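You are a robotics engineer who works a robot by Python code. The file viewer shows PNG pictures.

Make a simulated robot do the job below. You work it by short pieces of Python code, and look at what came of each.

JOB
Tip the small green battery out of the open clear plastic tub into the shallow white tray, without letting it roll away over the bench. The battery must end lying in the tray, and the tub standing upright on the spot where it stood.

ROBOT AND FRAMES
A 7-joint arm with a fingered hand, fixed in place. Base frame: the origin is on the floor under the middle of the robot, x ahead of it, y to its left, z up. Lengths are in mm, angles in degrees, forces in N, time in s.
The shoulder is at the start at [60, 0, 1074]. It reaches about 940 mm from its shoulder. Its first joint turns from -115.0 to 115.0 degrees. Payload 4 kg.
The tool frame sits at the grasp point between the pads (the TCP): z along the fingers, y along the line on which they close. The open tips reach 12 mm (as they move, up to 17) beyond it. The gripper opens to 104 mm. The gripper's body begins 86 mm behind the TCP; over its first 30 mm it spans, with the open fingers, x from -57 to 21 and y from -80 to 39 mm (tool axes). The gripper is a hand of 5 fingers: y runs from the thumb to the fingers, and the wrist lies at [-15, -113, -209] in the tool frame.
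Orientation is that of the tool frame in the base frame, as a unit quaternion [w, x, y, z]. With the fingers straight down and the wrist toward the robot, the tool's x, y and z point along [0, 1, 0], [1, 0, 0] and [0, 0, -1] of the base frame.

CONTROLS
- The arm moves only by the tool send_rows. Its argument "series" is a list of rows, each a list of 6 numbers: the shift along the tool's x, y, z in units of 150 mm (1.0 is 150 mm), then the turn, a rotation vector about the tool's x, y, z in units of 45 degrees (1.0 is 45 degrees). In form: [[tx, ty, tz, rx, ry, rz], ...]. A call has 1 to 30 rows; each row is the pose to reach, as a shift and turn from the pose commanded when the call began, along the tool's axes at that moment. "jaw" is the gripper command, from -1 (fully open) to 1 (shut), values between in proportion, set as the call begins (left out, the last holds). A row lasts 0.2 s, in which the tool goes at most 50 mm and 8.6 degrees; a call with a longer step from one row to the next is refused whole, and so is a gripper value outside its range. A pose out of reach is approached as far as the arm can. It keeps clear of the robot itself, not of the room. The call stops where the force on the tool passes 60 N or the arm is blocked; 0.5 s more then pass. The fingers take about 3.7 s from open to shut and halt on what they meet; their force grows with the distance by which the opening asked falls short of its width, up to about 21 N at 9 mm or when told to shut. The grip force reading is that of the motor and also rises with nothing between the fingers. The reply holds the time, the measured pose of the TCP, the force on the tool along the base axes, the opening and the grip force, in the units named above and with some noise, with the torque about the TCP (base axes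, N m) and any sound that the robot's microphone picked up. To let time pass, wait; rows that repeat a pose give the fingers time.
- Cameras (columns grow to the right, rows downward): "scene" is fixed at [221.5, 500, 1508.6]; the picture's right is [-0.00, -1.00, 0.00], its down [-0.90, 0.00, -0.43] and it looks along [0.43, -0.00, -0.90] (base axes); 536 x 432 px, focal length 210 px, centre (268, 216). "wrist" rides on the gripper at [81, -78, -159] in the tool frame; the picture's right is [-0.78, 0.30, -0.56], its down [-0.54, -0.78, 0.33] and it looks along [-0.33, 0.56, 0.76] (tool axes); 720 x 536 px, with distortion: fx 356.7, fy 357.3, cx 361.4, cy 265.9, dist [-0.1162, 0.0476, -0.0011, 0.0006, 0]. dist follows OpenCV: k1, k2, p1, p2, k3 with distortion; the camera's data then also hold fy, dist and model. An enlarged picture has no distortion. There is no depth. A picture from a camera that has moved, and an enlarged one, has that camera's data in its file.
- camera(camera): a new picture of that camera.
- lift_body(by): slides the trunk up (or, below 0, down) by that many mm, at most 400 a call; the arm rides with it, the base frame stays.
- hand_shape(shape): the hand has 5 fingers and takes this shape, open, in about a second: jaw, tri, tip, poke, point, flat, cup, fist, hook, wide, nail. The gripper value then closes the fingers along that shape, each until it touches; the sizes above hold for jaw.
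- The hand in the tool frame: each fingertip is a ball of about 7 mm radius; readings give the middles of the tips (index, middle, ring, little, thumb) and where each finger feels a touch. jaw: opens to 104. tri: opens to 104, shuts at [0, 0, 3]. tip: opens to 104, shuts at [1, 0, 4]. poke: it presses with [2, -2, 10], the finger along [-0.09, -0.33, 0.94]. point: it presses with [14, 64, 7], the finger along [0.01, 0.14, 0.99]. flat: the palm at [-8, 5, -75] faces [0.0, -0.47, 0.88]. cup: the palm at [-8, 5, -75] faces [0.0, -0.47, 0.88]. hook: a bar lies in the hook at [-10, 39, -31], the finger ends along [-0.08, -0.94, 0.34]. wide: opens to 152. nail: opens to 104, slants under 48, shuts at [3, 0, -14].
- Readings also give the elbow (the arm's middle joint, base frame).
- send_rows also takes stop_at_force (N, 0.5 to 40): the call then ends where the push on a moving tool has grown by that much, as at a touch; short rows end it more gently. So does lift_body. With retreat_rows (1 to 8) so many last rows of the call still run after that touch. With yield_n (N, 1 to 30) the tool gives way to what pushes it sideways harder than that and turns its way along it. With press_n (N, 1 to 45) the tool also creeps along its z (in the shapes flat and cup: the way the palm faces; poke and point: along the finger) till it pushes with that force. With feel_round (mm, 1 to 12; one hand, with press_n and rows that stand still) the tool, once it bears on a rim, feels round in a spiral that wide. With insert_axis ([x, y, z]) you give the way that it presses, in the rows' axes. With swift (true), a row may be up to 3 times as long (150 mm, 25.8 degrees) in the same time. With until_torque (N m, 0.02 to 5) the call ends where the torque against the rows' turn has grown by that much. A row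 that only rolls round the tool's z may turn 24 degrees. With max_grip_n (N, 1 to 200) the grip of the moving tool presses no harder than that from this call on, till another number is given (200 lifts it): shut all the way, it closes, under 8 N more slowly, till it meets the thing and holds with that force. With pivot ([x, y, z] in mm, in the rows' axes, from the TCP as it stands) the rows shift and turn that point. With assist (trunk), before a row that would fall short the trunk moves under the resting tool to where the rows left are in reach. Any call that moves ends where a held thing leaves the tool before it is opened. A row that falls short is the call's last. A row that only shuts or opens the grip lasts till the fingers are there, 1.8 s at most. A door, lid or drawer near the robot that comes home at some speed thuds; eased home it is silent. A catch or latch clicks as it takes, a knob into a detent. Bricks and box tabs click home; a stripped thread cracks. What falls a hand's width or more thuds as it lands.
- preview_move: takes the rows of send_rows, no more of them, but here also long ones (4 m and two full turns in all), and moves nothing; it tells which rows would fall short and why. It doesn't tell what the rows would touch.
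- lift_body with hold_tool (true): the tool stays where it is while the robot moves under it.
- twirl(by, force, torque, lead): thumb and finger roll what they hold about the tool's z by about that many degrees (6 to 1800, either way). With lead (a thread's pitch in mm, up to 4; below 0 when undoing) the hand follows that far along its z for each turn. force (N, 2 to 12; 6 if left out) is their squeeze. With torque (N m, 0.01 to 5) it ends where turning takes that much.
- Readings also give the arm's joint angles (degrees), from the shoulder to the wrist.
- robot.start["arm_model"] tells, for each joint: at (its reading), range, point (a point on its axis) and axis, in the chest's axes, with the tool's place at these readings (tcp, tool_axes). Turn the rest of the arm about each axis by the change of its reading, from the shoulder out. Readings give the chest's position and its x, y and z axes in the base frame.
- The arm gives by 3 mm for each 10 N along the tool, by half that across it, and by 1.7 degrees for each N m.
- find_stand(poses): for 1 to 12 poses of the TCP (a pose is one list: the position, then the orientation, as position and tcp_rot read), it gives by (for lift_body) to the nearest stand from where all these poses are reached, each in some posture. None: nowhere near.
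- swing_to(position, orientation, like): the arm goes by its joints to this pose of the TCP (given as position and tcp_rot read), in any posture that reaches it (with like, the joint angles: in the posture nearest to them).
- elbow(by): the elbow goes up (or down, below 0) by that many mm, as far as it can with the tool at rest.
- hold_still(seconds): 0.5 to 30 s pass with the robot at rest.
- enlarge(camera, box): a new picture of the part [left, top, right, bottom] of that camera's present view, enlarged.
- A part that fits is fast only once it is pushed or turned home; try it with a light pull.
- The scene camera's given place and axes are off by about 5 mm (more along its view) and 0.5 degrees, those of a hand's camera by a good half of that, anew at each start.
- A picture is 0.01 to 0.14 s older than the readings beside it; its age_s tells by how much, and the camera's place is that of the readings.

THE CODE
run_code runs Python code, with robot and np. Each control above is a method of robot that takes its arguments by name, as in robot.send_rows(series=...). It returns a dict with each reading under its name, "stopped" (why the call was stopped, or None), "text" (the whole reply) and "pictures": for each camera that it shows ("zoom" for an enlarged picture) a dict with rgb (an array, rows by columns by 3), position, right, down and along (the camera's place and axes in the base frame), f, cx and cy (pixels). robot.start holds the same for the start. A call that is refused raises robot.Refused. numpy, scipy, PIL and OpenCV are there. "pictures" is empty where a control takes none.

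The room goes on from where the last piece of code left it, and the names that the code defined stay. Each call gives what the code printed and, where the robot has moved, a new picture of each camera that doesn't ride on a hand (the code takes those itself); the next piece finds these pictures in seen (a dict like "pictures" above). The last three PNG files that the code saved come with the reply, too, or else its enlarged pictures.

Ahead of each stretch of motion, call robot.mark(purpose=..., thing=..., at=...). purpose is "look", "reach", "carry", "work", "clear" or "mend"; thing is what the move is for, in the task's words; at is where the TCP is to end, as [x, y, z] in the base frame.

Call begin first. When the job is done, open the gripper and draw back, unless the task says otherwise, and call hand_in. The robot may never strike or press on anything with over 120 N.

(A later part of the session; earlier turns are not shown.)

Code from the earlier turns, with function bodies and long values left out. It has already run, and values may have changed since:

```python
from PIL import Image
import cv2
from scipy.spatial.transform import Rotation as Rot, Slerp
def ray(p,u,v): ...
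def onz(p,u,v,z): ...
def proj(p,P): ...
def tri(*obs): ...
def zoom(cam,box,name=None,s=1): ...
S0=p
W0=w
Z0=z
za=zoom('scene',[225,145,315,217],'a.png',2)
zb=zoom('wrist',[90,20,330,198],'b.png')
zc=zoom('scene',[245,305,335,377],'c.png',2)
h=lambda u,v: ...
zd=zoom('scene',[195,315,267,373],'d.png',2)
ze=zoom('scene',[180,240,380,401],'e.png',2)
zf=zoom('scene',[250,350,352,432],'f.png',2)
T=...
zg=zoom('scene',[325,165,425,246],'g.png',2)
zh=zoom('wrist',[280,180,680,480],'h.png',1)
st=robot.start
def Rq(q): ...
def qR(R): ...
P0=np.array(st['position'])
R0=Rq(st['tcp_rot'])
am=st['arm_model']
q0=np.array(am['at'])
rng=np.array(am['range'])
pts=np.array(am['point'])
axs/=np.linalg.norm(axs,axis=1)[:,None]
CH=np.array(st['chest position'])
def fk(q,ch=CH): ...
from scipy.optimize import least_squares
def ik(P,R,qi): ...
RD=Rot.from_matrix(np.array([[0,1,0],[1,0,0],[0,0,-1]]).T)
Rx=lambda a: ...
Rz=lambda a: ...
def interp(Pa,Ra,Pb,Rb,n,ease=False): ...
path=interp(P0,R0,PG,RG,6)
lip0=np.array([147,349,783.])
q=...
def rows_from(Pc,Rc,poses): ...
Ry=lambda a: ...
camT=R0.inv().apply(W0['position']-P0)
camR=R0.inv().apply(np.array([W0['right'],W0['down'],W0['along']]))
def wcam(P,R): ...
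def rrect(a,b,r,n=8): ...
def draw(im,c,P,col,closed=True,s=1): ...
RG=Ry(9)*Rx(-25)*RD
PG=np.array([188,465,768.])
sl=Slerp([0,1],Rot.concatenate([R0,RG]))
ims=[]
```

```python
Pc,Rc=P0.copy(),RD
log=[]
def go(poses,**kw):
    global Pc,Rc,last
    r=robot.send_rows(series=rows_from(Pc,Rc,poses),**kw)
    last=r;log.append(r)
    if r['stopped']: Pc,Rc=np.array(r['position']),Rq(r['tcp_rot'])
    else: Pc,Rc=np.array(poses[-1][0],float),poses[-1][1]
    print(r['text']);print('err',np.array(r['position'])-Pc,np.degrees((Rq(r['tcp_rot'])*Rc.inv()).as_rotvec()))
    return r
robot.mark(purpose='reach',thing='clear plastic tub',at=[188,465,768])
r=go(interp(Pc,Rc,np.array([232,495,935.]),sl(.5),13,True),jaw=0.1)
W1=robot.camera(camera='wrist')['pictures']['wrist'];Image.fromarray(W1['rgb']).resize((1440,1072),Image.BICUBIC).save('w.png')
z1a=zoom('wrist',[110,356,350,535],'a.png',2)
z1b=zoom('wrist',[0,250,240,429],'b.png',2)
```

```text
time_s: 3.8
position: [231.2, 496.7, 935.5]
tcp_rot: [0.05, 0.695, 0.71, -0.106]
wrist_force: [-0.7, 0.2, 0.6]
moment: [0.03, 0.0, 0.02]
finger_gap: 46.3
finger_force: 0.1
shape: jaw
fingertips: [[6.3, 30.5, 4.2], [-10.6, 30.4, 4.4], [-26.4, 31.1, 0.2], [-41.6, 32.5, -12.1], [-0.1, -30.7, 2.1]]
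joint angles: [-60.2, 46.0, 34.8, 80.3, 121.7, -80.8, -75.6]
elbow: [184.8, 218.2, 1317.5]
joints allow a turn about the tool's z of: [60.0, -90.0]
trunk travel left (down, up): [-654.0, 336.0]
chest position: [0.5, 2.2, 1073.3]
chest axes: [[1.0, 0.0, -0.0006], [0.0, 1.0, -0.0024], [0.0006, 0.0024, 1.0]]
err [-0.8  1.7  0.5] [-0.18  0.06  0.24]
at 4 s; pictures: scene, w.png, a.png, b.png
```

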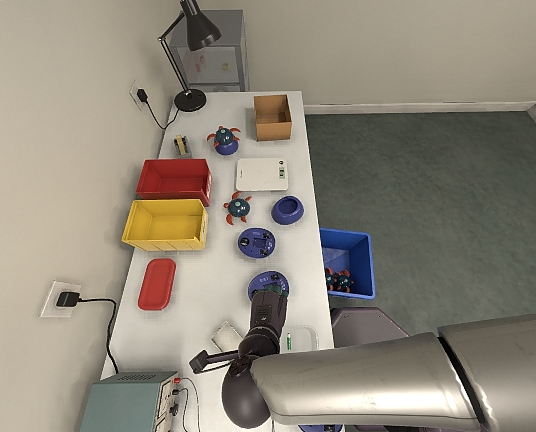

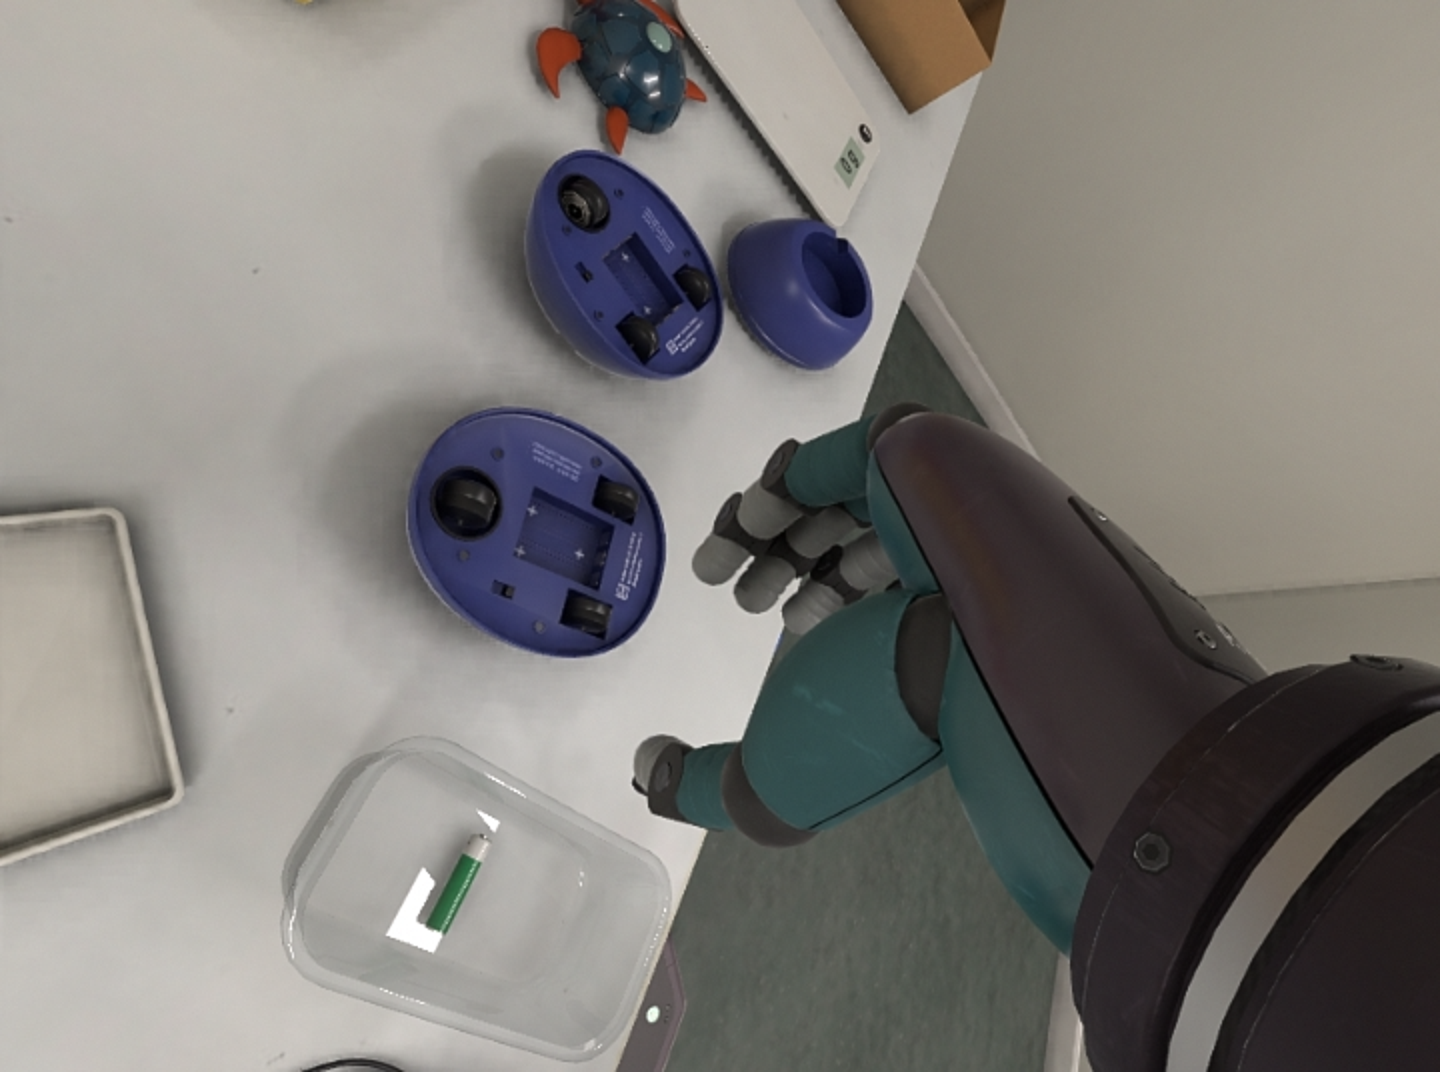

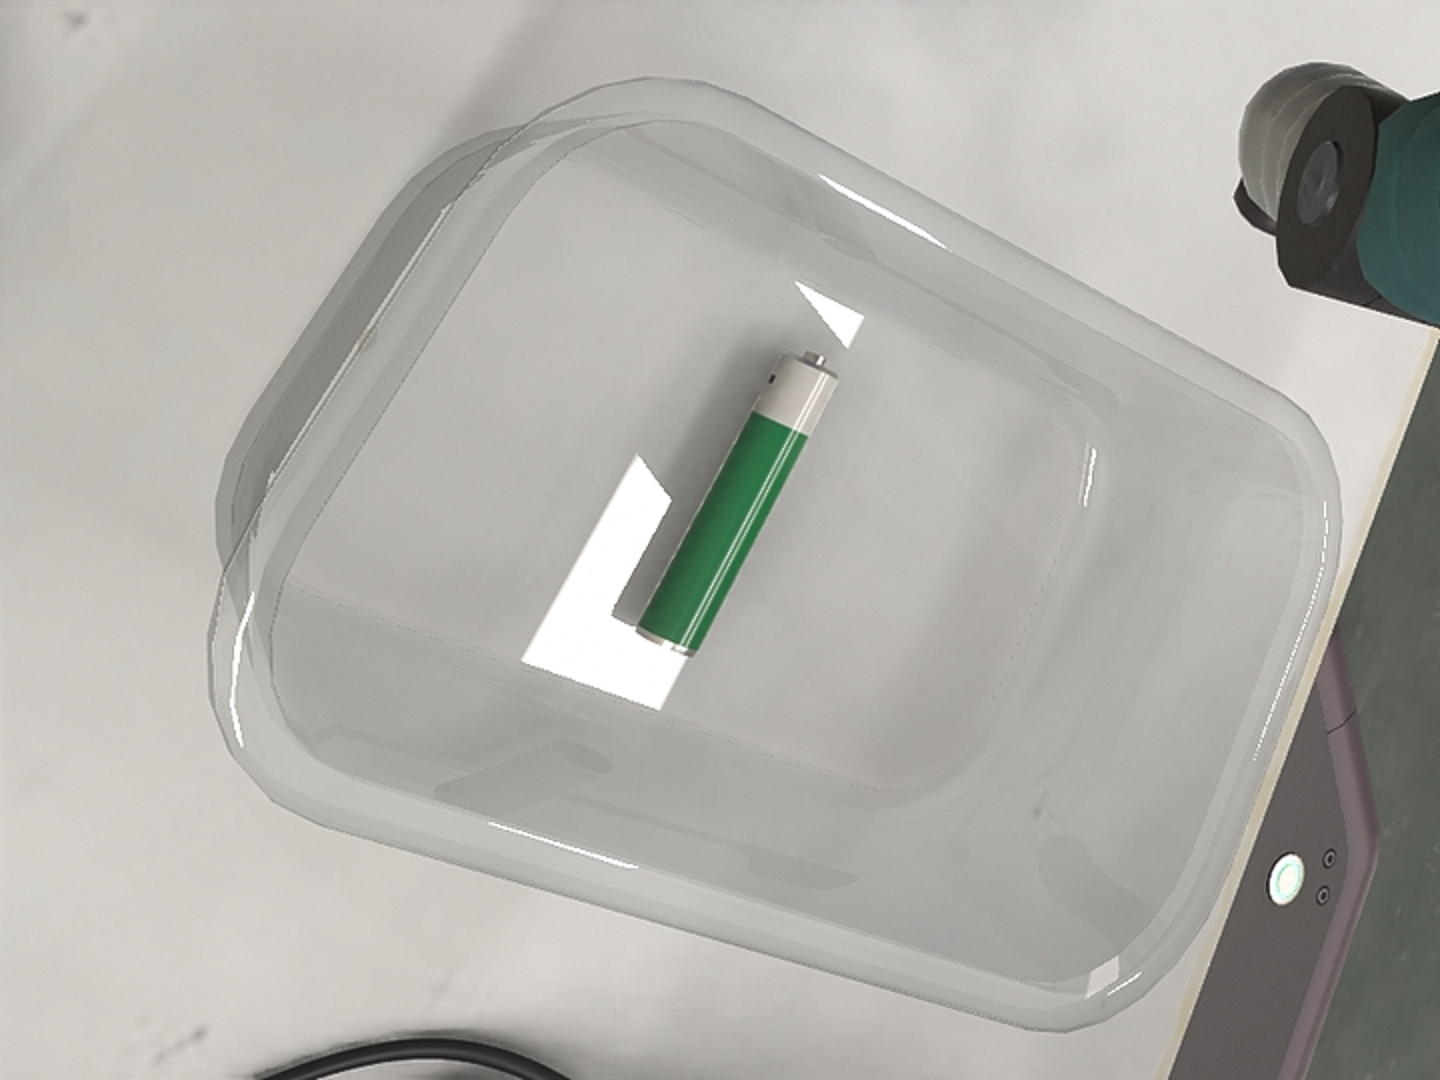

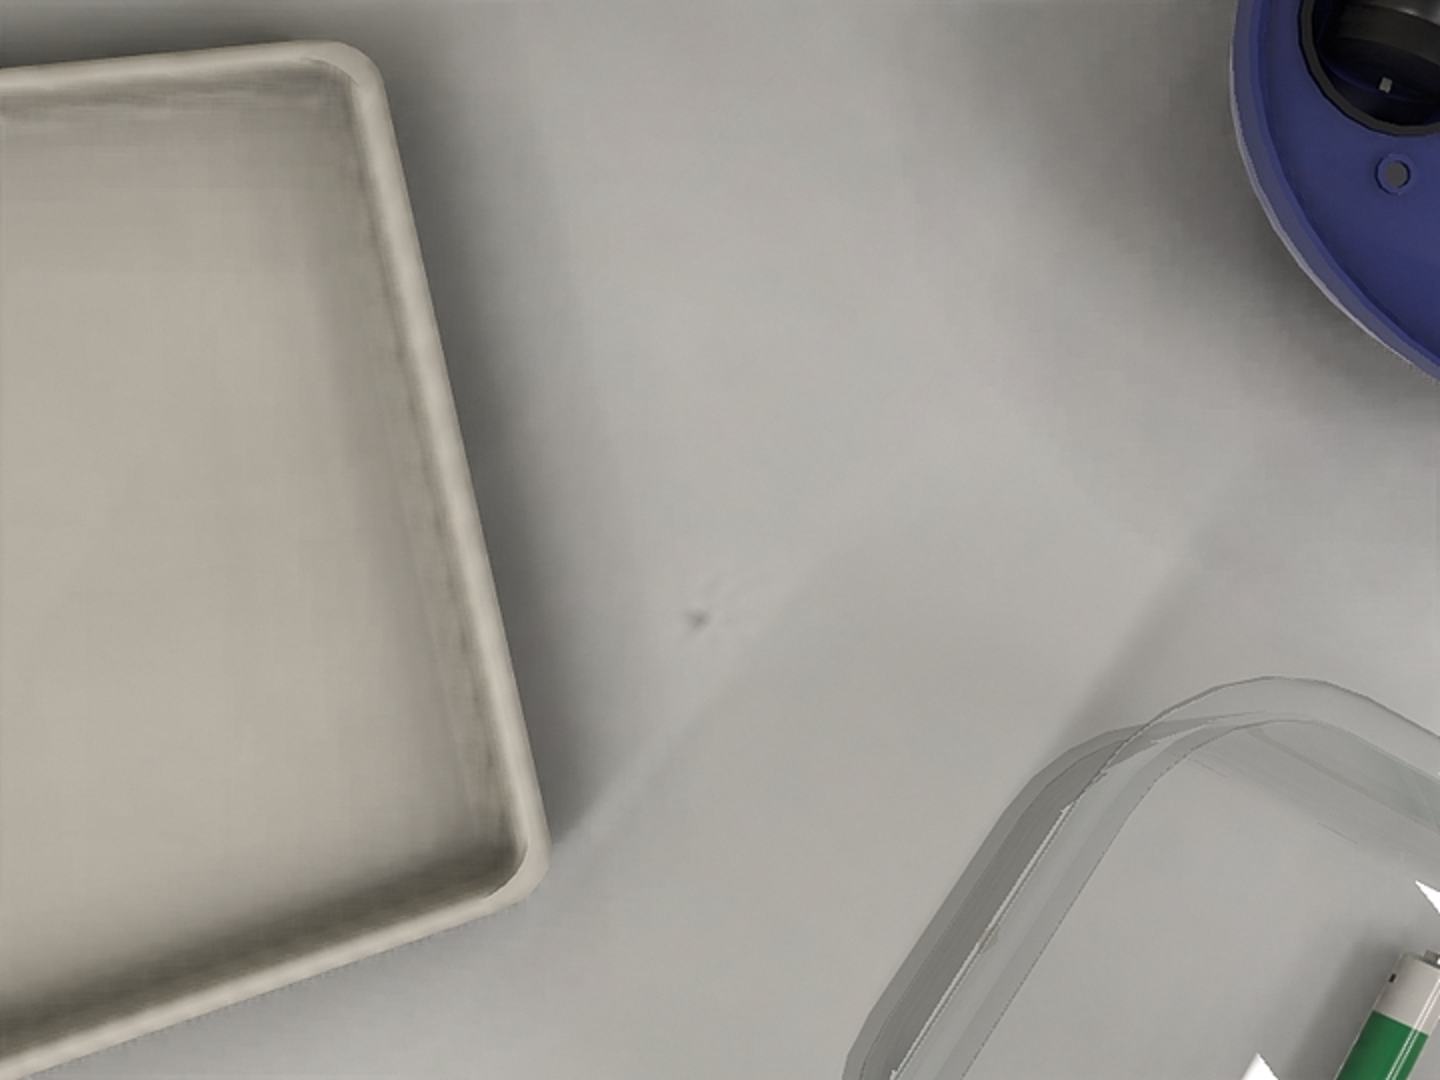

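```python
P1=np.array(r['position']);R1=Rq(r['tcp_rot'])
for c in (S0,Z0,za,zc,zd,ze,zf,zg): c['kind']='s'
for c in (W0,zb,zh,W1,z1a,z1b): c['kind']='w'
def corr(c,x):
    k=x[:6] if c['kind']=='s' else x[6:12]
    A=np.array([c['right'],c['down'],c['along']]).T
    U,_,Vt=np.linalg.svd(A);A=U@Vt
    d=dict(c);d['position']=c['position']+A@k[:3]
    B=A@Rot.from_rotvec(np.radians(k[3:])).as_matrix();d['right'],d['down'],d['along']=B.T
    return d
F={'b1':[(za,h(443,89)),(zb,(465.5,151))],
'b2':[(zd,h(816,291)),(zc,h(56,355)),(z1b,h(697,620)),(z1a,h(75,20))],
'b3':[(ze,h(220,235)),(W1,h(255,270))],'b4':[(ze,h(117,315)),(W1,h(8,218))],
'b5':[(zf,h(316,249)),(z1a,h(198,1034)),(zc,h(418,819))],
'bcorner':[(S0,(301.3,90.5)),(W0,(393.5,51))],
'T':[(za,h(671.5,214)),(zb,(540,293.5)),(W1,h(866,133))],
'lcd3':[(za,h(715,403)),(zb,(489,393)),(W1,h(849,189))],
'lcd1':[(za,h(642,270)),(zb,(502,305)),(W1,h(850,138))],
'fin':[(za,h(325,620)),(zb,(130,314)),(W1,h(706,100))],
'tbtn':[(za,h(151,706)),(W0,(57.5,99)),(W1,h(658,38))],
'p1':[(ze,h(461,254)),(W1,h(532,511))],'p2':[(ze,h(514,256)),(W1,h(579,554))],'p3':[(ze,h(470,288)),(W1,h(520,552))],
'screw':[(ze,h(428,328)),(z1b,h(1394,175))],'screw2':[(ze,h(508,339)),(W1,h(539,627))],
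'nub':[(zc,h(518,343)),(z1a,h(815,359))],'neg':[(zc,h(528,540)),(z1a,h(667,642))],
'tr1':[(zd,h(467,97)),(z1b,h(360,62))],'tr2':[(zd,h(810,488)),(z1b,h(528,884))]}
def BA(F,extra=None):
    names=list(F);X0=np.array([tri(*[(c,*u) for c,u in F[n]])[0] for n in names])
    def f(x):
        res=list(x[:12]/np.array([4,4,7,.4,.4,.4,2,2,3,.25,.25,.25]));X=x[13:].reshape(-1,3)
        for n,Xi in zip(names,X):
            for c,u in F[n]: res+=list((proj(corr(c,x),Xi)[0]-u)/np.hypot(0.6,c['f']*0.001))
            if n[0]=='b': res.append((Xi[2]-x[12])/0.3)
        if extra: res+=list(extra(x,dict(zip(names,X))))
        return np.array(res)
    s=least_squares(f,np.r_[np.zeros(12),730,X0.ravel()])
    sd=np.sqrt(np.diag(np.linalg.inv(s.jac.T@s.jac)))
    print('cost',2*s.cost,len(s.fun)-len(s.x),s.x[:13],sd[:13])
    X=dict(zip(names,s.x[13:].reshape(-1,3)))
    return s.x[:13],X
cal,X=BA(F)
for n in X: print(n,X[n])
print(np.linalg.norm(X['nub']-X['neg']))
rimS=[h(*q) for q in [(520,249),(545,686),(204,450),(877,450),(320,253),(740,246),(310,690),(790,682),(205,560),(886,560),(866,340),(232,288),(830,277),(234,660),(862,650)]]
rimW=[h(*q) for q in [(650,77),(585,92),(720,89),(900,184),(1100,293),(1280,391),(1325,443),(1340,510),(1326,600),(1270,780),(1215,940),(1160,998),(1060,1032),(900,990),(600,906),(330,828),(272,801),(226,748),(208,640),(222,565),(350,352),(480,175)]]
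def sdr(p,a,b,r):
    q=np.abs(p)-[a-r,b-r];return np.linalg.norm(np.maximum(q,0),axis=-1)+np.minimum(q.max(-1),0)-r
def frim(v):
    Q=np.array([onz(corr(zc,cal),*u,v[2]) for u in rimS]+[onz(corr(z1a,cal),*u,v[2]) for u in rimW])
    return sdr(Rz(-v[3]).apply(Q-[v[0],v[1],0])[:,:2],*v[4:])
s=least_squares(frim,[147,433,783,0,47,84,28]);print(s.x,s.fun.std());rim=s.x
```

```text
cost 11.313020682774866 41 [  1.2   -2.49   4.48  -0.1   -0.     0.53  -0.55   0.26  -1.2    0.19   0.13  -0.14 745.41] [3.06 2.78 2.64 0.22 0.23 0.18 1.81 1.87 2.66 0.19 0.17 0.15 2.7 ]
b1 [914.36 522.5  745.4 ]
b2 [170.62 560.18 745.41]
b3 [326.27 664.85 745.41]
b4 [278.44 725.64 745.41]
b5 [ 69.18 467.86 745.4 ]
bcorner [1350.85  306.36  745.4 ]
T [836.18 436.66 764.26]
lcd3 [751.92 424.27 762.81]
lcd1 [812.83 448.05 760.72]
fin [670.88 563.14 751.12]
tbtn [619.29 616.47 784.52]
p1 [309.37 507.89 774.38]
p2 [307.85 475.01 773.97]
p3 [289.14 502.08 774.  ]
screw [266.   527.18 787.33]
screw2 [259.91 480.35 787.92]
nub [172.95 438.4  754.69]
neg [129.43 438.16 755.21]
tr1 [208.52 633.71 762.94]
tr2 [136.43 558.82 761.96]
43.51770479180491
[151.32 438.4  805.3    0.35  44.94  81.53  24.7 ] 0.7454307577374109
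at 4 s; pictures: none, as the robot has not moved
```

```python
C=lambda c:corr(c,cal)
def tubloc(P): return Rz(-rim[3]).apply(np.array(P)-[rim[0],rim[1],0])
print('inner rim S',[tubloc(onz(C(zc),*h(*q),806)) for q in [(520,272),(545,659),(225,450),(852,450)]])
print('inner rim W',[tubloc(onz(C(z1a),*h(*q),806)) for q in [(720,131),(1250,417),(400,375),(340,782),(990,978),(1250,720)]])
print('floor S',[tubloc(onz(C(zc),*h(*q),747.5)) for q in [(520,288),(530,578),(530,594),(262,450),(785,450),(800,450)]])
print('floor W',[tubloc(onz(C(z1a),*h(*q),747.5)) for q in [(522,661),(660,710),(795,282),(864,317),(1030,620),(320,290)]])
toy=np.array([onz(C(W1),*h(*q),790) for q in [(407,530),(418,572),(450,612),(490,640),(530,655),(575,659),(620,644),(652,605),(666,555)]]);print(toy)
T=np.array([onz(C(zd),*h(*q),762) for q in [(467,78),(830,487),(580,792),(217,355)]]);print(T,T.mean(0),[np.linalg.norm(T[i]-T[(i+1)%4]) for i in range(4)],np.degrees(np.arctan2(*(T[0]-T[1]+T[3]-T[2])[1::-1])))
# lead
ws=[(780,440),(720,365),(640,300),(550,245),(460,222),(400,240),(320,300),(270,360),(235,410)]
ws=np.array([np.array(ws[i])*(1-t)+np.array(ws[i+1])*t for i in range(len(ws)-1) for t in np.linspace(0,1,20,endpoint=False)])
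for u in [(290,1078),(350,1057),(425,1048),(490,1056),(545,1078)]:
    o=[tri((C(zf),*h(*a)),(C(z1a),*h(*u))) for a in ws];e=np.array([k[1][0] for k in o])
    print(u,[(o[i][0],e[i]) for i in range(1,len(e)-1) if e[i]<=e[i-1] and e[i]<e[i+1] and e[i]<1])
# finger joints in tool frame
def ontool(c,u,P,R,x):
    o,d=ray(c,*u);o=R.inv().apply(o-P);d=R.inv().apply(d);return o+d*(x-o[0])/d[0]
print(proj(C(W1),P1+R1.apply(r['fingertips']))*2+.5)
zs=zoom('scene',[230,270,310,335],'a.png',2);zs['kind']='s'
zw=zoom('wrist',[290,190,530,369],'b.png',2);zw['kind']='w'
```

```text
inner rim S [array([ 40.57,   2.6 , 806.  ]), array([-39.4 ,   1.36, 806.  ]), array([  3.78,  75.8 , 806.  ]), array([  1.48, -75.09, 806.  ])]
inner rim W [array([ 39.72,  56.45, 806.  ]), array([ 39.58, -49.42, 806.  ]), array([ -1.05,  76.32, 806.  ]), array([-40.5 ,  56.17, 806.  ]), array([-40.43, -44.24, 806.  ]), array([  0.6 , -73.01, 806.  ])]
floor S [array([ 33.93,  -1.98, 747.5 ]), array([-31.56,  -0.77, 747.5 ]), array([-35.02,  -0.57, 747.5 ]), array([ -2.29,  67.47, 747.5 ]), array([ -4.37, -68.92, 747.5 ]), array([ -4.43, -72.83, 747.5 ])]
floor W [array([-31.11,  16.16, 747.5 ]), array([-31.13,  -8.67, 747.5 ]), array([ 30.94,   6.34, 747.5 ]), array([ 30.9 ,  -8.54, 747.5 ]), array([ -0.57, -67.19, 747.5 ]), array([  2.38,  73.02, 747.5 ])]
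[[259.13 553.51 790.  ]
 [247.66 540.11 790.  ]
 [241.75 519.76 790.  ]
 [241.7  498.26 790.  ]
 [246.37 478.46 790.  ]
 [257.   457.54 790.  ]
 [276.45 439.42 790.  ]
 [303.95 432.78 790.  ]
 [331.76 438.64 790.  ]]
[[212.16 634.21 762.  ]
 [137.   554.88 762.  ]
 [ 86.4  602.62 762.  ]
 [161.41 681.99 762.  ]] [149.24 618.43 762.  ] [np.float64(109.27826675505747), np.float64(69.56720534267271), np.float64(109.20098587920485), np.float64(69.70058979775132)] 46.58221131777653
(290, 1078) [(array([ -7.12, 328.72, 480.48]), np.float64(0.0)), (array([ 66.17, 452.07, 743.7 ]), np.float64(0.2))]
(350, 1057) [(array([ 22.94, 360.07, 568.44]), np.float64(0.0)), (array([ 69.8 , 445.08, 742.73]), np.float64(0.0))]
(425, 1048) [(array([ 48.36, 387.  , 649.36]), np.float64(0.0)), (array([ 52.74, 394.4 , 663.71]), np.float64(0.6)), (array([ 54.67, 398.02, 670.73]), np.float64(0.7)), (array([ 56.57, 401.58, 677.63]), np.float64(0.8)), (array([ 58.45, 405.09, 684.43]), np.float64(0.9)), (array([ 72.61, 435.32, 742.83]), np.float64(0.1))]
(490, 1056) [(array([ 69.29, 416.17, 726.29]), np.float64(0.0)), (array([ 70.9 , 419.34, 732.1 ]), np.float64(0.1)), (array([ 72.49, 422.47, 737.83]), np.float64(0.2)), (array([ 74.06, 425.56, 743.49]), np.float64(0.3)), (array([ 75.79, 430.11, 751.79]), np.float64(0.1))]
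(545, 1078) [(array([ 76.18, 423.07, 756.58]), np.float64(0.0)), (array([ 77.65, 426.06, 761.76]), np.float64(0.1)), (array([ 79.67, 430.96, 770.25]), np.float64(0.1))]
[[719.34 561.53]
 [761.86 590.92]
 [809.15 611.26]
 [872.55 621.89]
 [671.46 764.79]]
at 4 s; pictures: a.png, b.png
```

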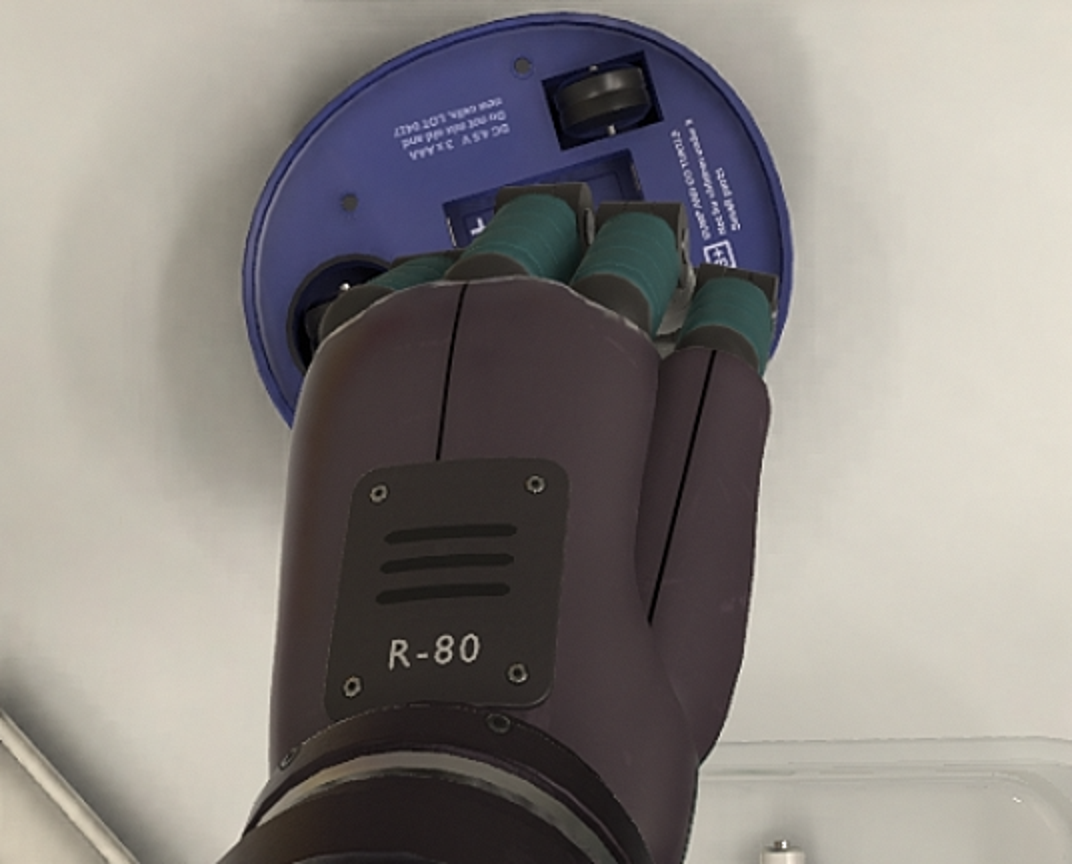

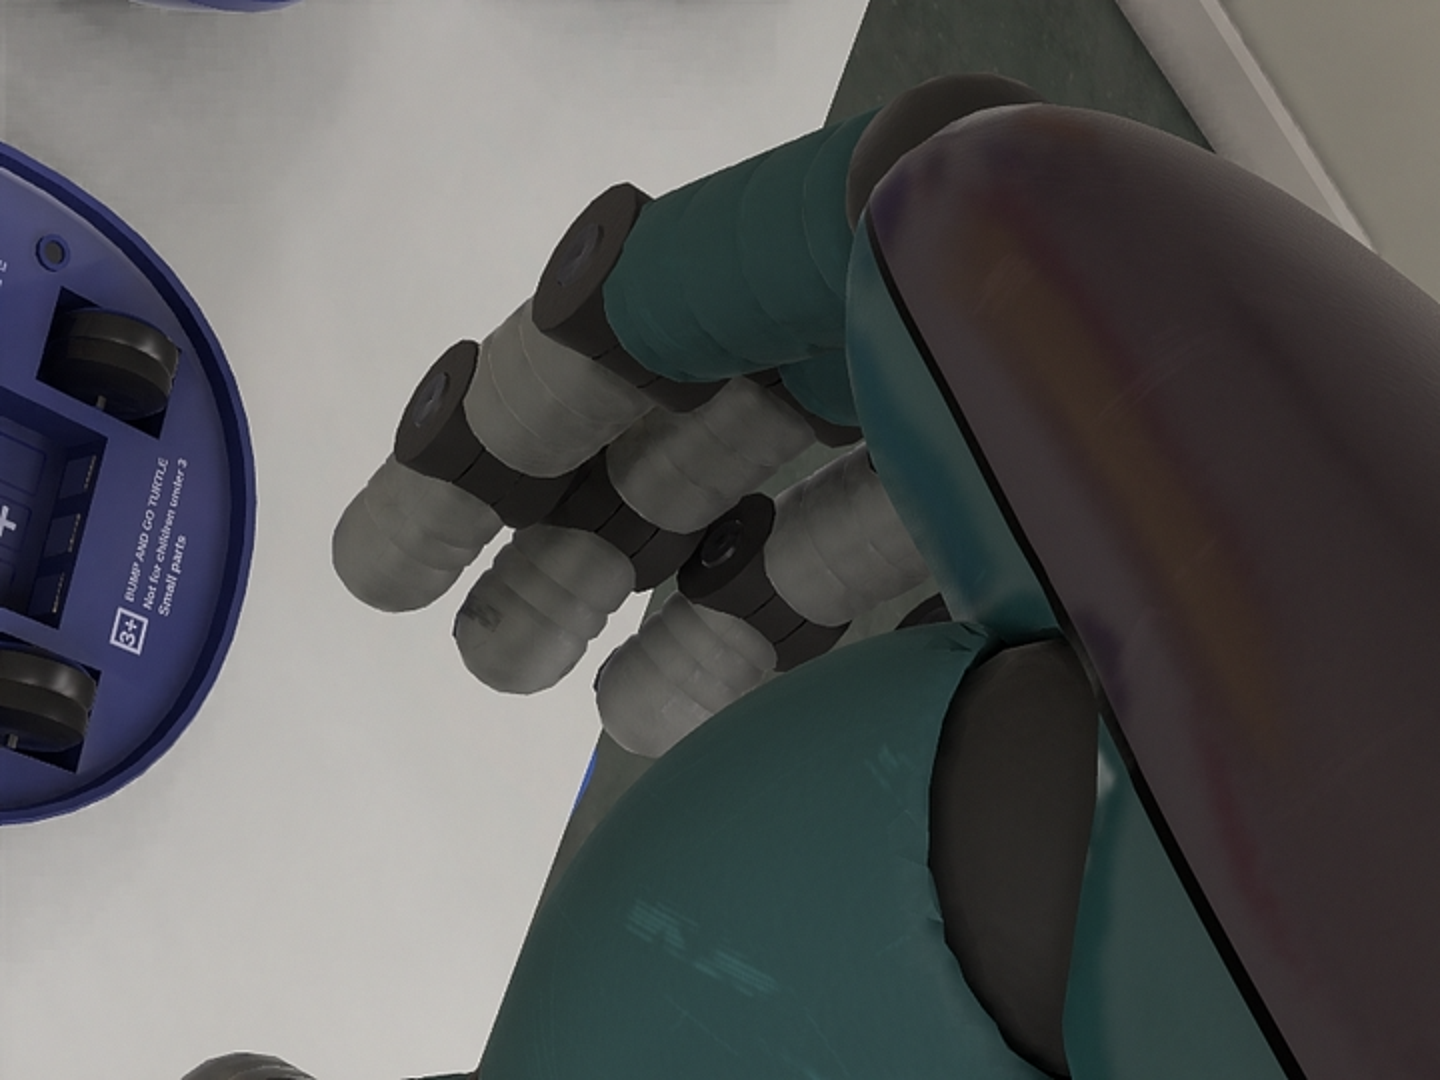

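```python
print('thIP',ontool(C(z1a),h(1320,185),P1,R1,10),'open',ontool(C(zh),(75,410),P0,R0,10))
print('thMCP',ontool(C(W1),h(778,790),P1,R1,0),'open',ontool(C(zh),(175,378),P0,R0,0))
print('iPIP',ontool(C(zw),h(580,252),P1,R1,17),'iDIP',ontool(C(zw),h(432,398),P1,R1,15))
o,d=ray(C(zs),*h(545,185));o=R1.inv().apply(o-P1);d=R1.inv().apply(d);print('mPIP outer',o+d*(-25-o[2])/d[2])
```

```text
thIP [ 10.   -40.1  -16.53] open [ 10.   -51.39 -11.51]
thMCP [  0.   -40.15 -45.66] open [  0.   -40.18 -36.41]
iPIP [ 17.    42.65 -31.67] iDIP [15.   38.02 -7.53]
mPIP outer [ -9.5  63.1 -25. ]
at 4 s; pictures: none, as the robot has not moved
```

```python
RG=Rz(0.3)*Ry(6.5)*Rx(-30)*RD;PG=np.array([190.,460,783])
robot.mark(purpose='reach',thing='clear plastic tub',at=[190,460,783])
Ppre=PG+np.array([4.5,12,42])
r=go(interp(Pc,Rc,Ppre,RG,8,True),jaw=0.5)
P2=np.array(r['position']);R2=Rq(r['tcp_rot'])
def wpic(name='w.png'):
    W=robot.camera(camera='wrist')['pictures']['wrist'];W['kind']='w';Image.fromarray(W['rgb']).resize((1440,1072),Image.BICUBIC).save(name);return W
def zm(cam,box,name,s=2):
    z=zoom(cam,box,name,s);z['kind']=cam[0];return z
W2=wpic()
z2a=zm('wrist',[150,300,450,524],'a.png')
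z2b=zm('wrist',[0,90,380,373],'b.png')
```

```text
time_s: 6.0
position: [192.4, 472.5, 825.6]
tcp_rot: [0.145, 0.671, 0.693, -0.22]
wrist_force: [0.3, -1.0, -0.2]
moment: [-0.02, 0.01, -0.02]
finger_gap: 24.6
finger_force: 0.1
shape: jaw
fingertips: [[6.2, 20.6, 4.1], [-10.9, 19.5, 3.9], [-26.9, 20.0, 0.2], [-42.0, 22.8, -11.9], [-0.5, -21.6, 2.9]]
joint angles: [-67.9, 62.7, 31.2, 72.7, 121.9, -88.6, -78.2]
elbow: [176.5, 287.7, 1235.1]
joints allow a turn about the tool's z of: [50.0, -100.0]
trunk travel left (down, up): [-654.0, 336.0]
chest position: [0.3, 2.6, 1073.5]
chest axes: [[1.0, 0.0, -0.0005], [0.0, 1.0, -0.0027], [0.0005, 0.0027, 1.0]]
err [-2.1  0.5  0.6] [ 0.05 -0.16 -0.15]
at 6 s; pictures: scene, w.png, a.png, b.png
```

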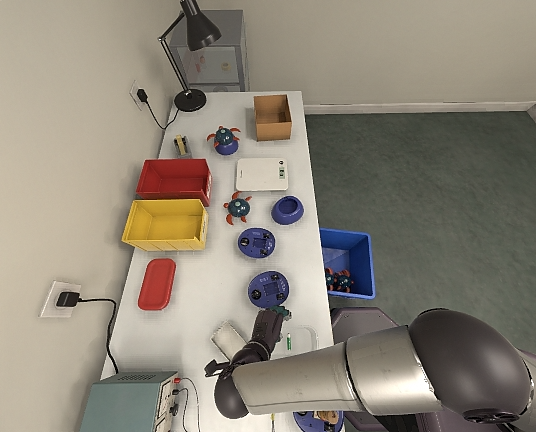

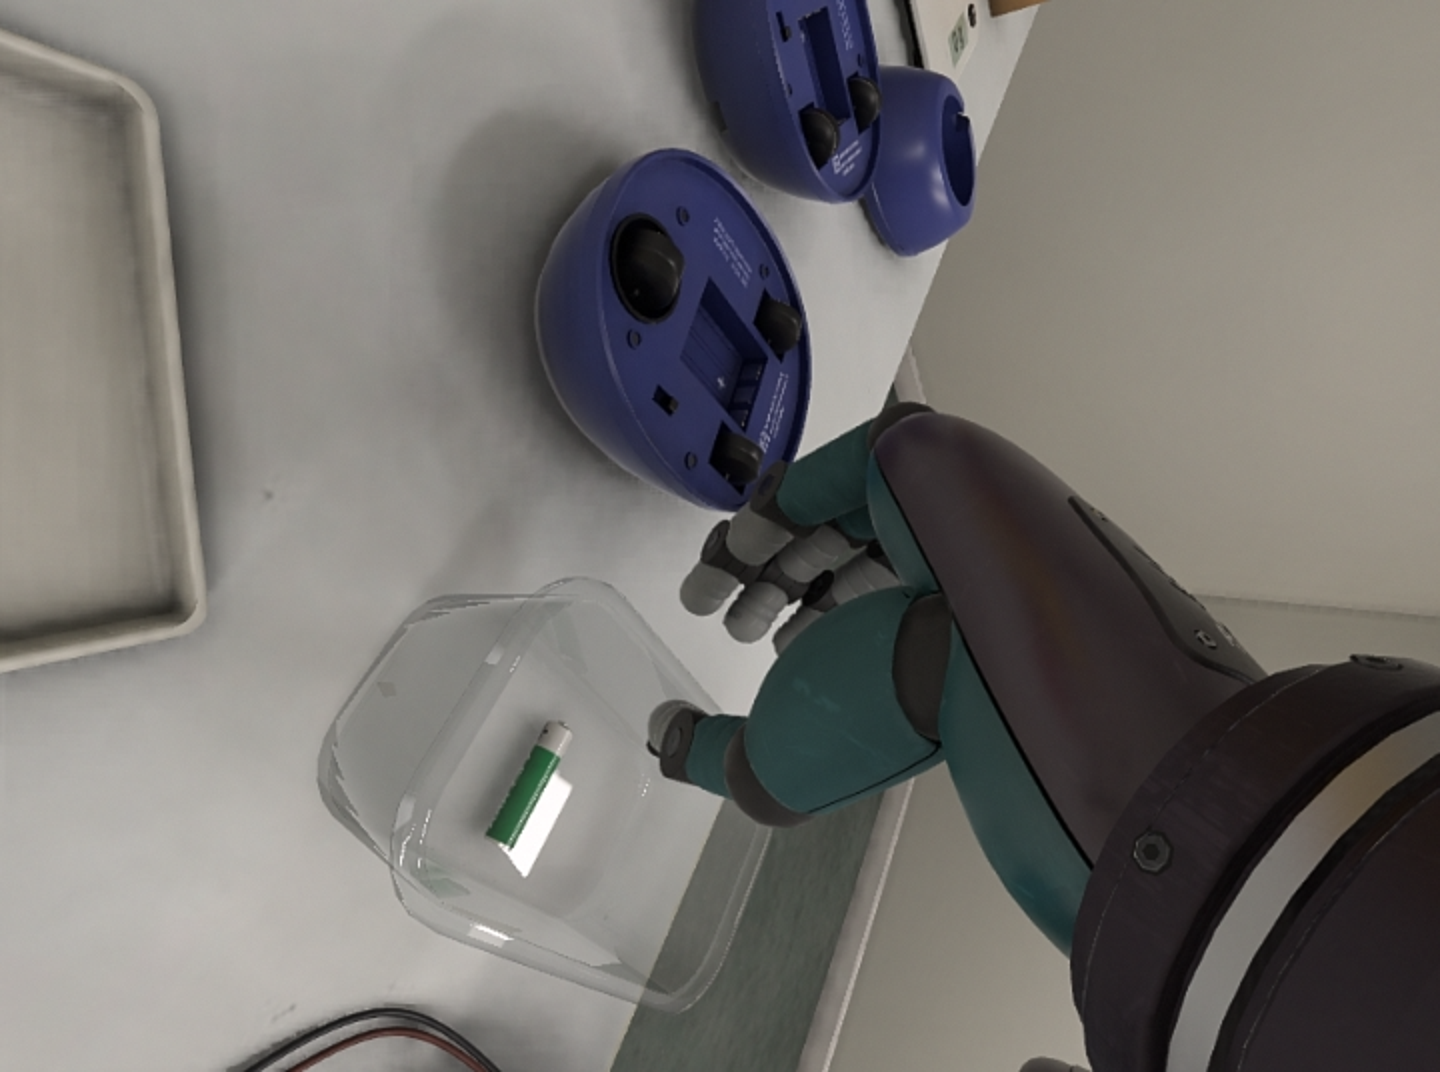

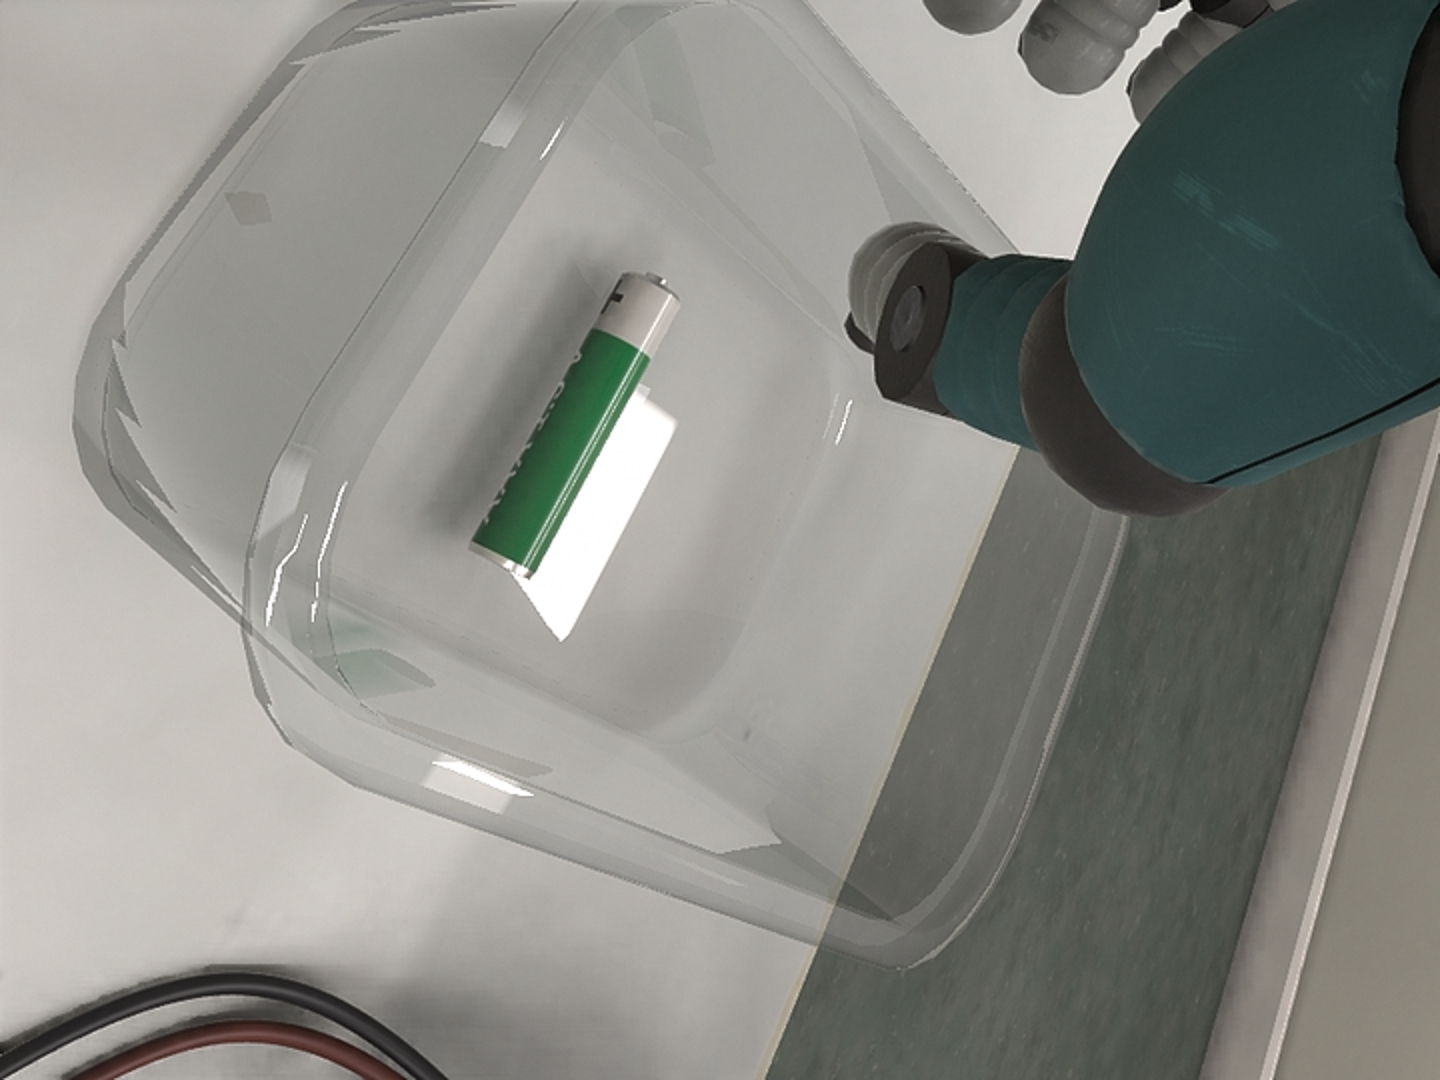

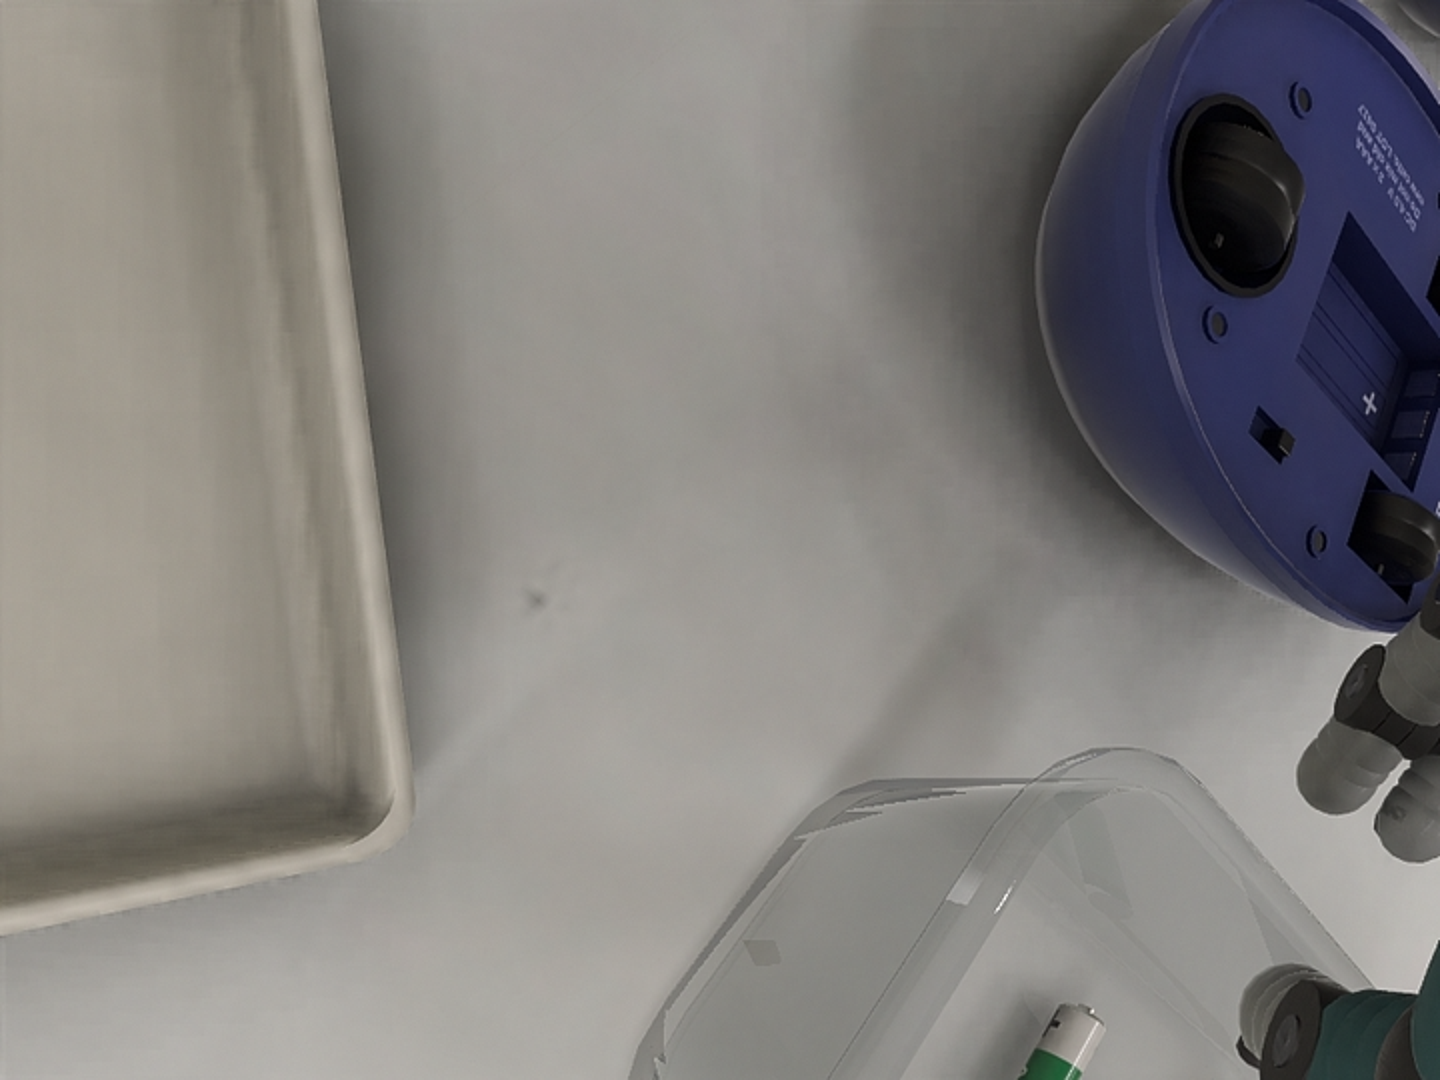

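```python
new={'b2':(z2b,h(536,600)),'b5':(z2a,h(328,886)),'p2':(z2b,h(1370,403)),'screw':(z2b,h(1218,326)),'screw2':(z2b,h(1319,542)),'nub':(z2a,h(655,279)),'T':(W2,h(972,15)),'tr2':(z2b,h(391,833)),'tr1':(W2,h(141,95))}
del new['b5'];new['b5']=(W2,h(291,1009))
for n,(c,u) in new.items(): print(n,proj(C(c),X[n])[0]-u);F[n].append((c,u))
F['b6']=[(z1a,h(1038,812)),(z2a,h(747,734))]
def ex(x,X):
    return np.r_[(proj(corr(z2b,x),P2+R2.apply([6.2,20,4]))[0]-h(1340,772))/2.5,(proj(corr(zw,x),P1+R1.apply([[6.2,30.5,4.2],[-10.8,30.5,4.2]]))-np.array([h(398,546),h(521,627)])).ravel()/3]
cal,X=BA(F,ex)
for n in X: print(n,X[n])
rimW2=[h(*q) for q in [(243,630),(290,742),(355,785),(670,892),(900,969),(990,890),(1045,750),(1120,540),(1000,232),(850,65),(400,260),(520,50)]]
def frim(v):
    Q=np.array([onz(C(zc),*u,v[2]) for u in rimS]+[onz(C(z1a),*u,v[2]) for u in rimW]+[onz(C(z2a),*u,v[2]) for u in rimW2])
    return sdr(Rz(-v[3]).apply(Q-[v[0],v[1],0])[:,:2],*v[4:])
s=least_squares(frim,rim);print(s.x,s.fun.std());rim=s.x
print(ex(cal,X))
```

```text
b2 [-6.53 -1.22]
p2 [-2.32 -1.18]
screw [-3.25 -2.31]
screw2 [-1.9  -0.68]
nub [-2.94  1.85]
T [ 1.18 -0.91]
tr2 [-6.87  1.55]
tr1 [-0.73 -0.97]
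b5 [-2.58  0.14]
cost 27.783014110636728 67 [  1.08  -0.5    1.77   0.15   0.03   0.65   0.47   0.44  -3.     0.28   0.26   0.   749.19] [2.82 2.1  1.88 0.14 0.21 0.15 0.62 0.53 1.55 0.12 0.13 0.12 0.86]
b1 [915.39 521.41 749.18]
b2 [171.05 560.42 749.28]
b3 [326.41 664.69 749.18]
b4 [278.72 725.28 749.18]
b5 [ 70.15 468.93 749.16]
bcorner [1354.56  304.15  749.18]
T [838.07 435.83 766.75]
lcd3 [752.29 423.46 766.5 ]
lcd1 [813.33 447.14 764.53]
fin [671.93 562.52 754.11]
tbtn [620.33 616.04 787.36]
p1 [309.48 508.1  777.36]
p2 [307.64 475.29 777.53]
p3 [289.25 502.34 776.96]
screw [265.78 527.26 790.74]
screw2 [259.91 480.69 790.9 ]
nub [173.5  439.26 757.67]
neg [129.87 438.95 758.15]
tr1 [209.26 634.14 763.53]
tr2 [137.16 559.46 766.05]
b6 [125.48 352.79 749.14]
[151.54 438.69 806.37   0.31  44.95  81.93  25.4 ] 0.8224630067119996
[-0.54  0.77  0.04 -0.44  0.49  0.06]
at 6 s; pictures: none, as the robot has not moved
```

```python
PG=np.array([191.3,460,784.5])
robot.mark(purpose='reach',thing='clear plastic tub',at=[191,460,785])
r=go(interp(Pc,Rc,PG,RG,5,True),stop_at_force=6)
P3=np.array(r['position']);R3=Rq(r['tcp_rot'])
W3=wpic()
z3a=zm('wrist',[150,270,500,531],'a.png')
z3s=zm('scene',[235,285,335,366],'b.png')
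```

```text
time_s: 8.1
position: [188.8, 459.8, 785.0]
tcp_rot: [0.144, 0.67, 0.693, -0.221]
wrist_force: [-0.1, 0.2, -0.3]
moment: [0.01, 0.0, 0.03]
finger_gap: 24.6
finger_force: 0.2
shape: jaw
fingertips: [[6.2, 20.6, 4.1], [-10.9, 19.5, 3.9], [-26.9, 20.0, 0.2], [-42.0, 22.8, -11.9], [-0.5, -21.6, 2.9]]
joint angles: [-67.9, 66.1, 30.5, 74.7, 120.3, -85.1, -74.7]
elbow: [181.1, 294.9, 1214.9]
joints allow a turn about the tool's z of: [50.0, -100.0]
trunk travel left (down, up): [-654.0, 336.0]
chest position: [0.3, 2.6, 1073.5]
chest axes: [[1.0, 0.0, -0.0005], [0.0, 1.0, -0.0027], [0.0005, 0.0027, 1.0]]
err [-2.5 -0.2  0.5] [ 0.03  0.02 -0.12]
at 8 s; pictures: scene, w.png, a.png, b.png
```

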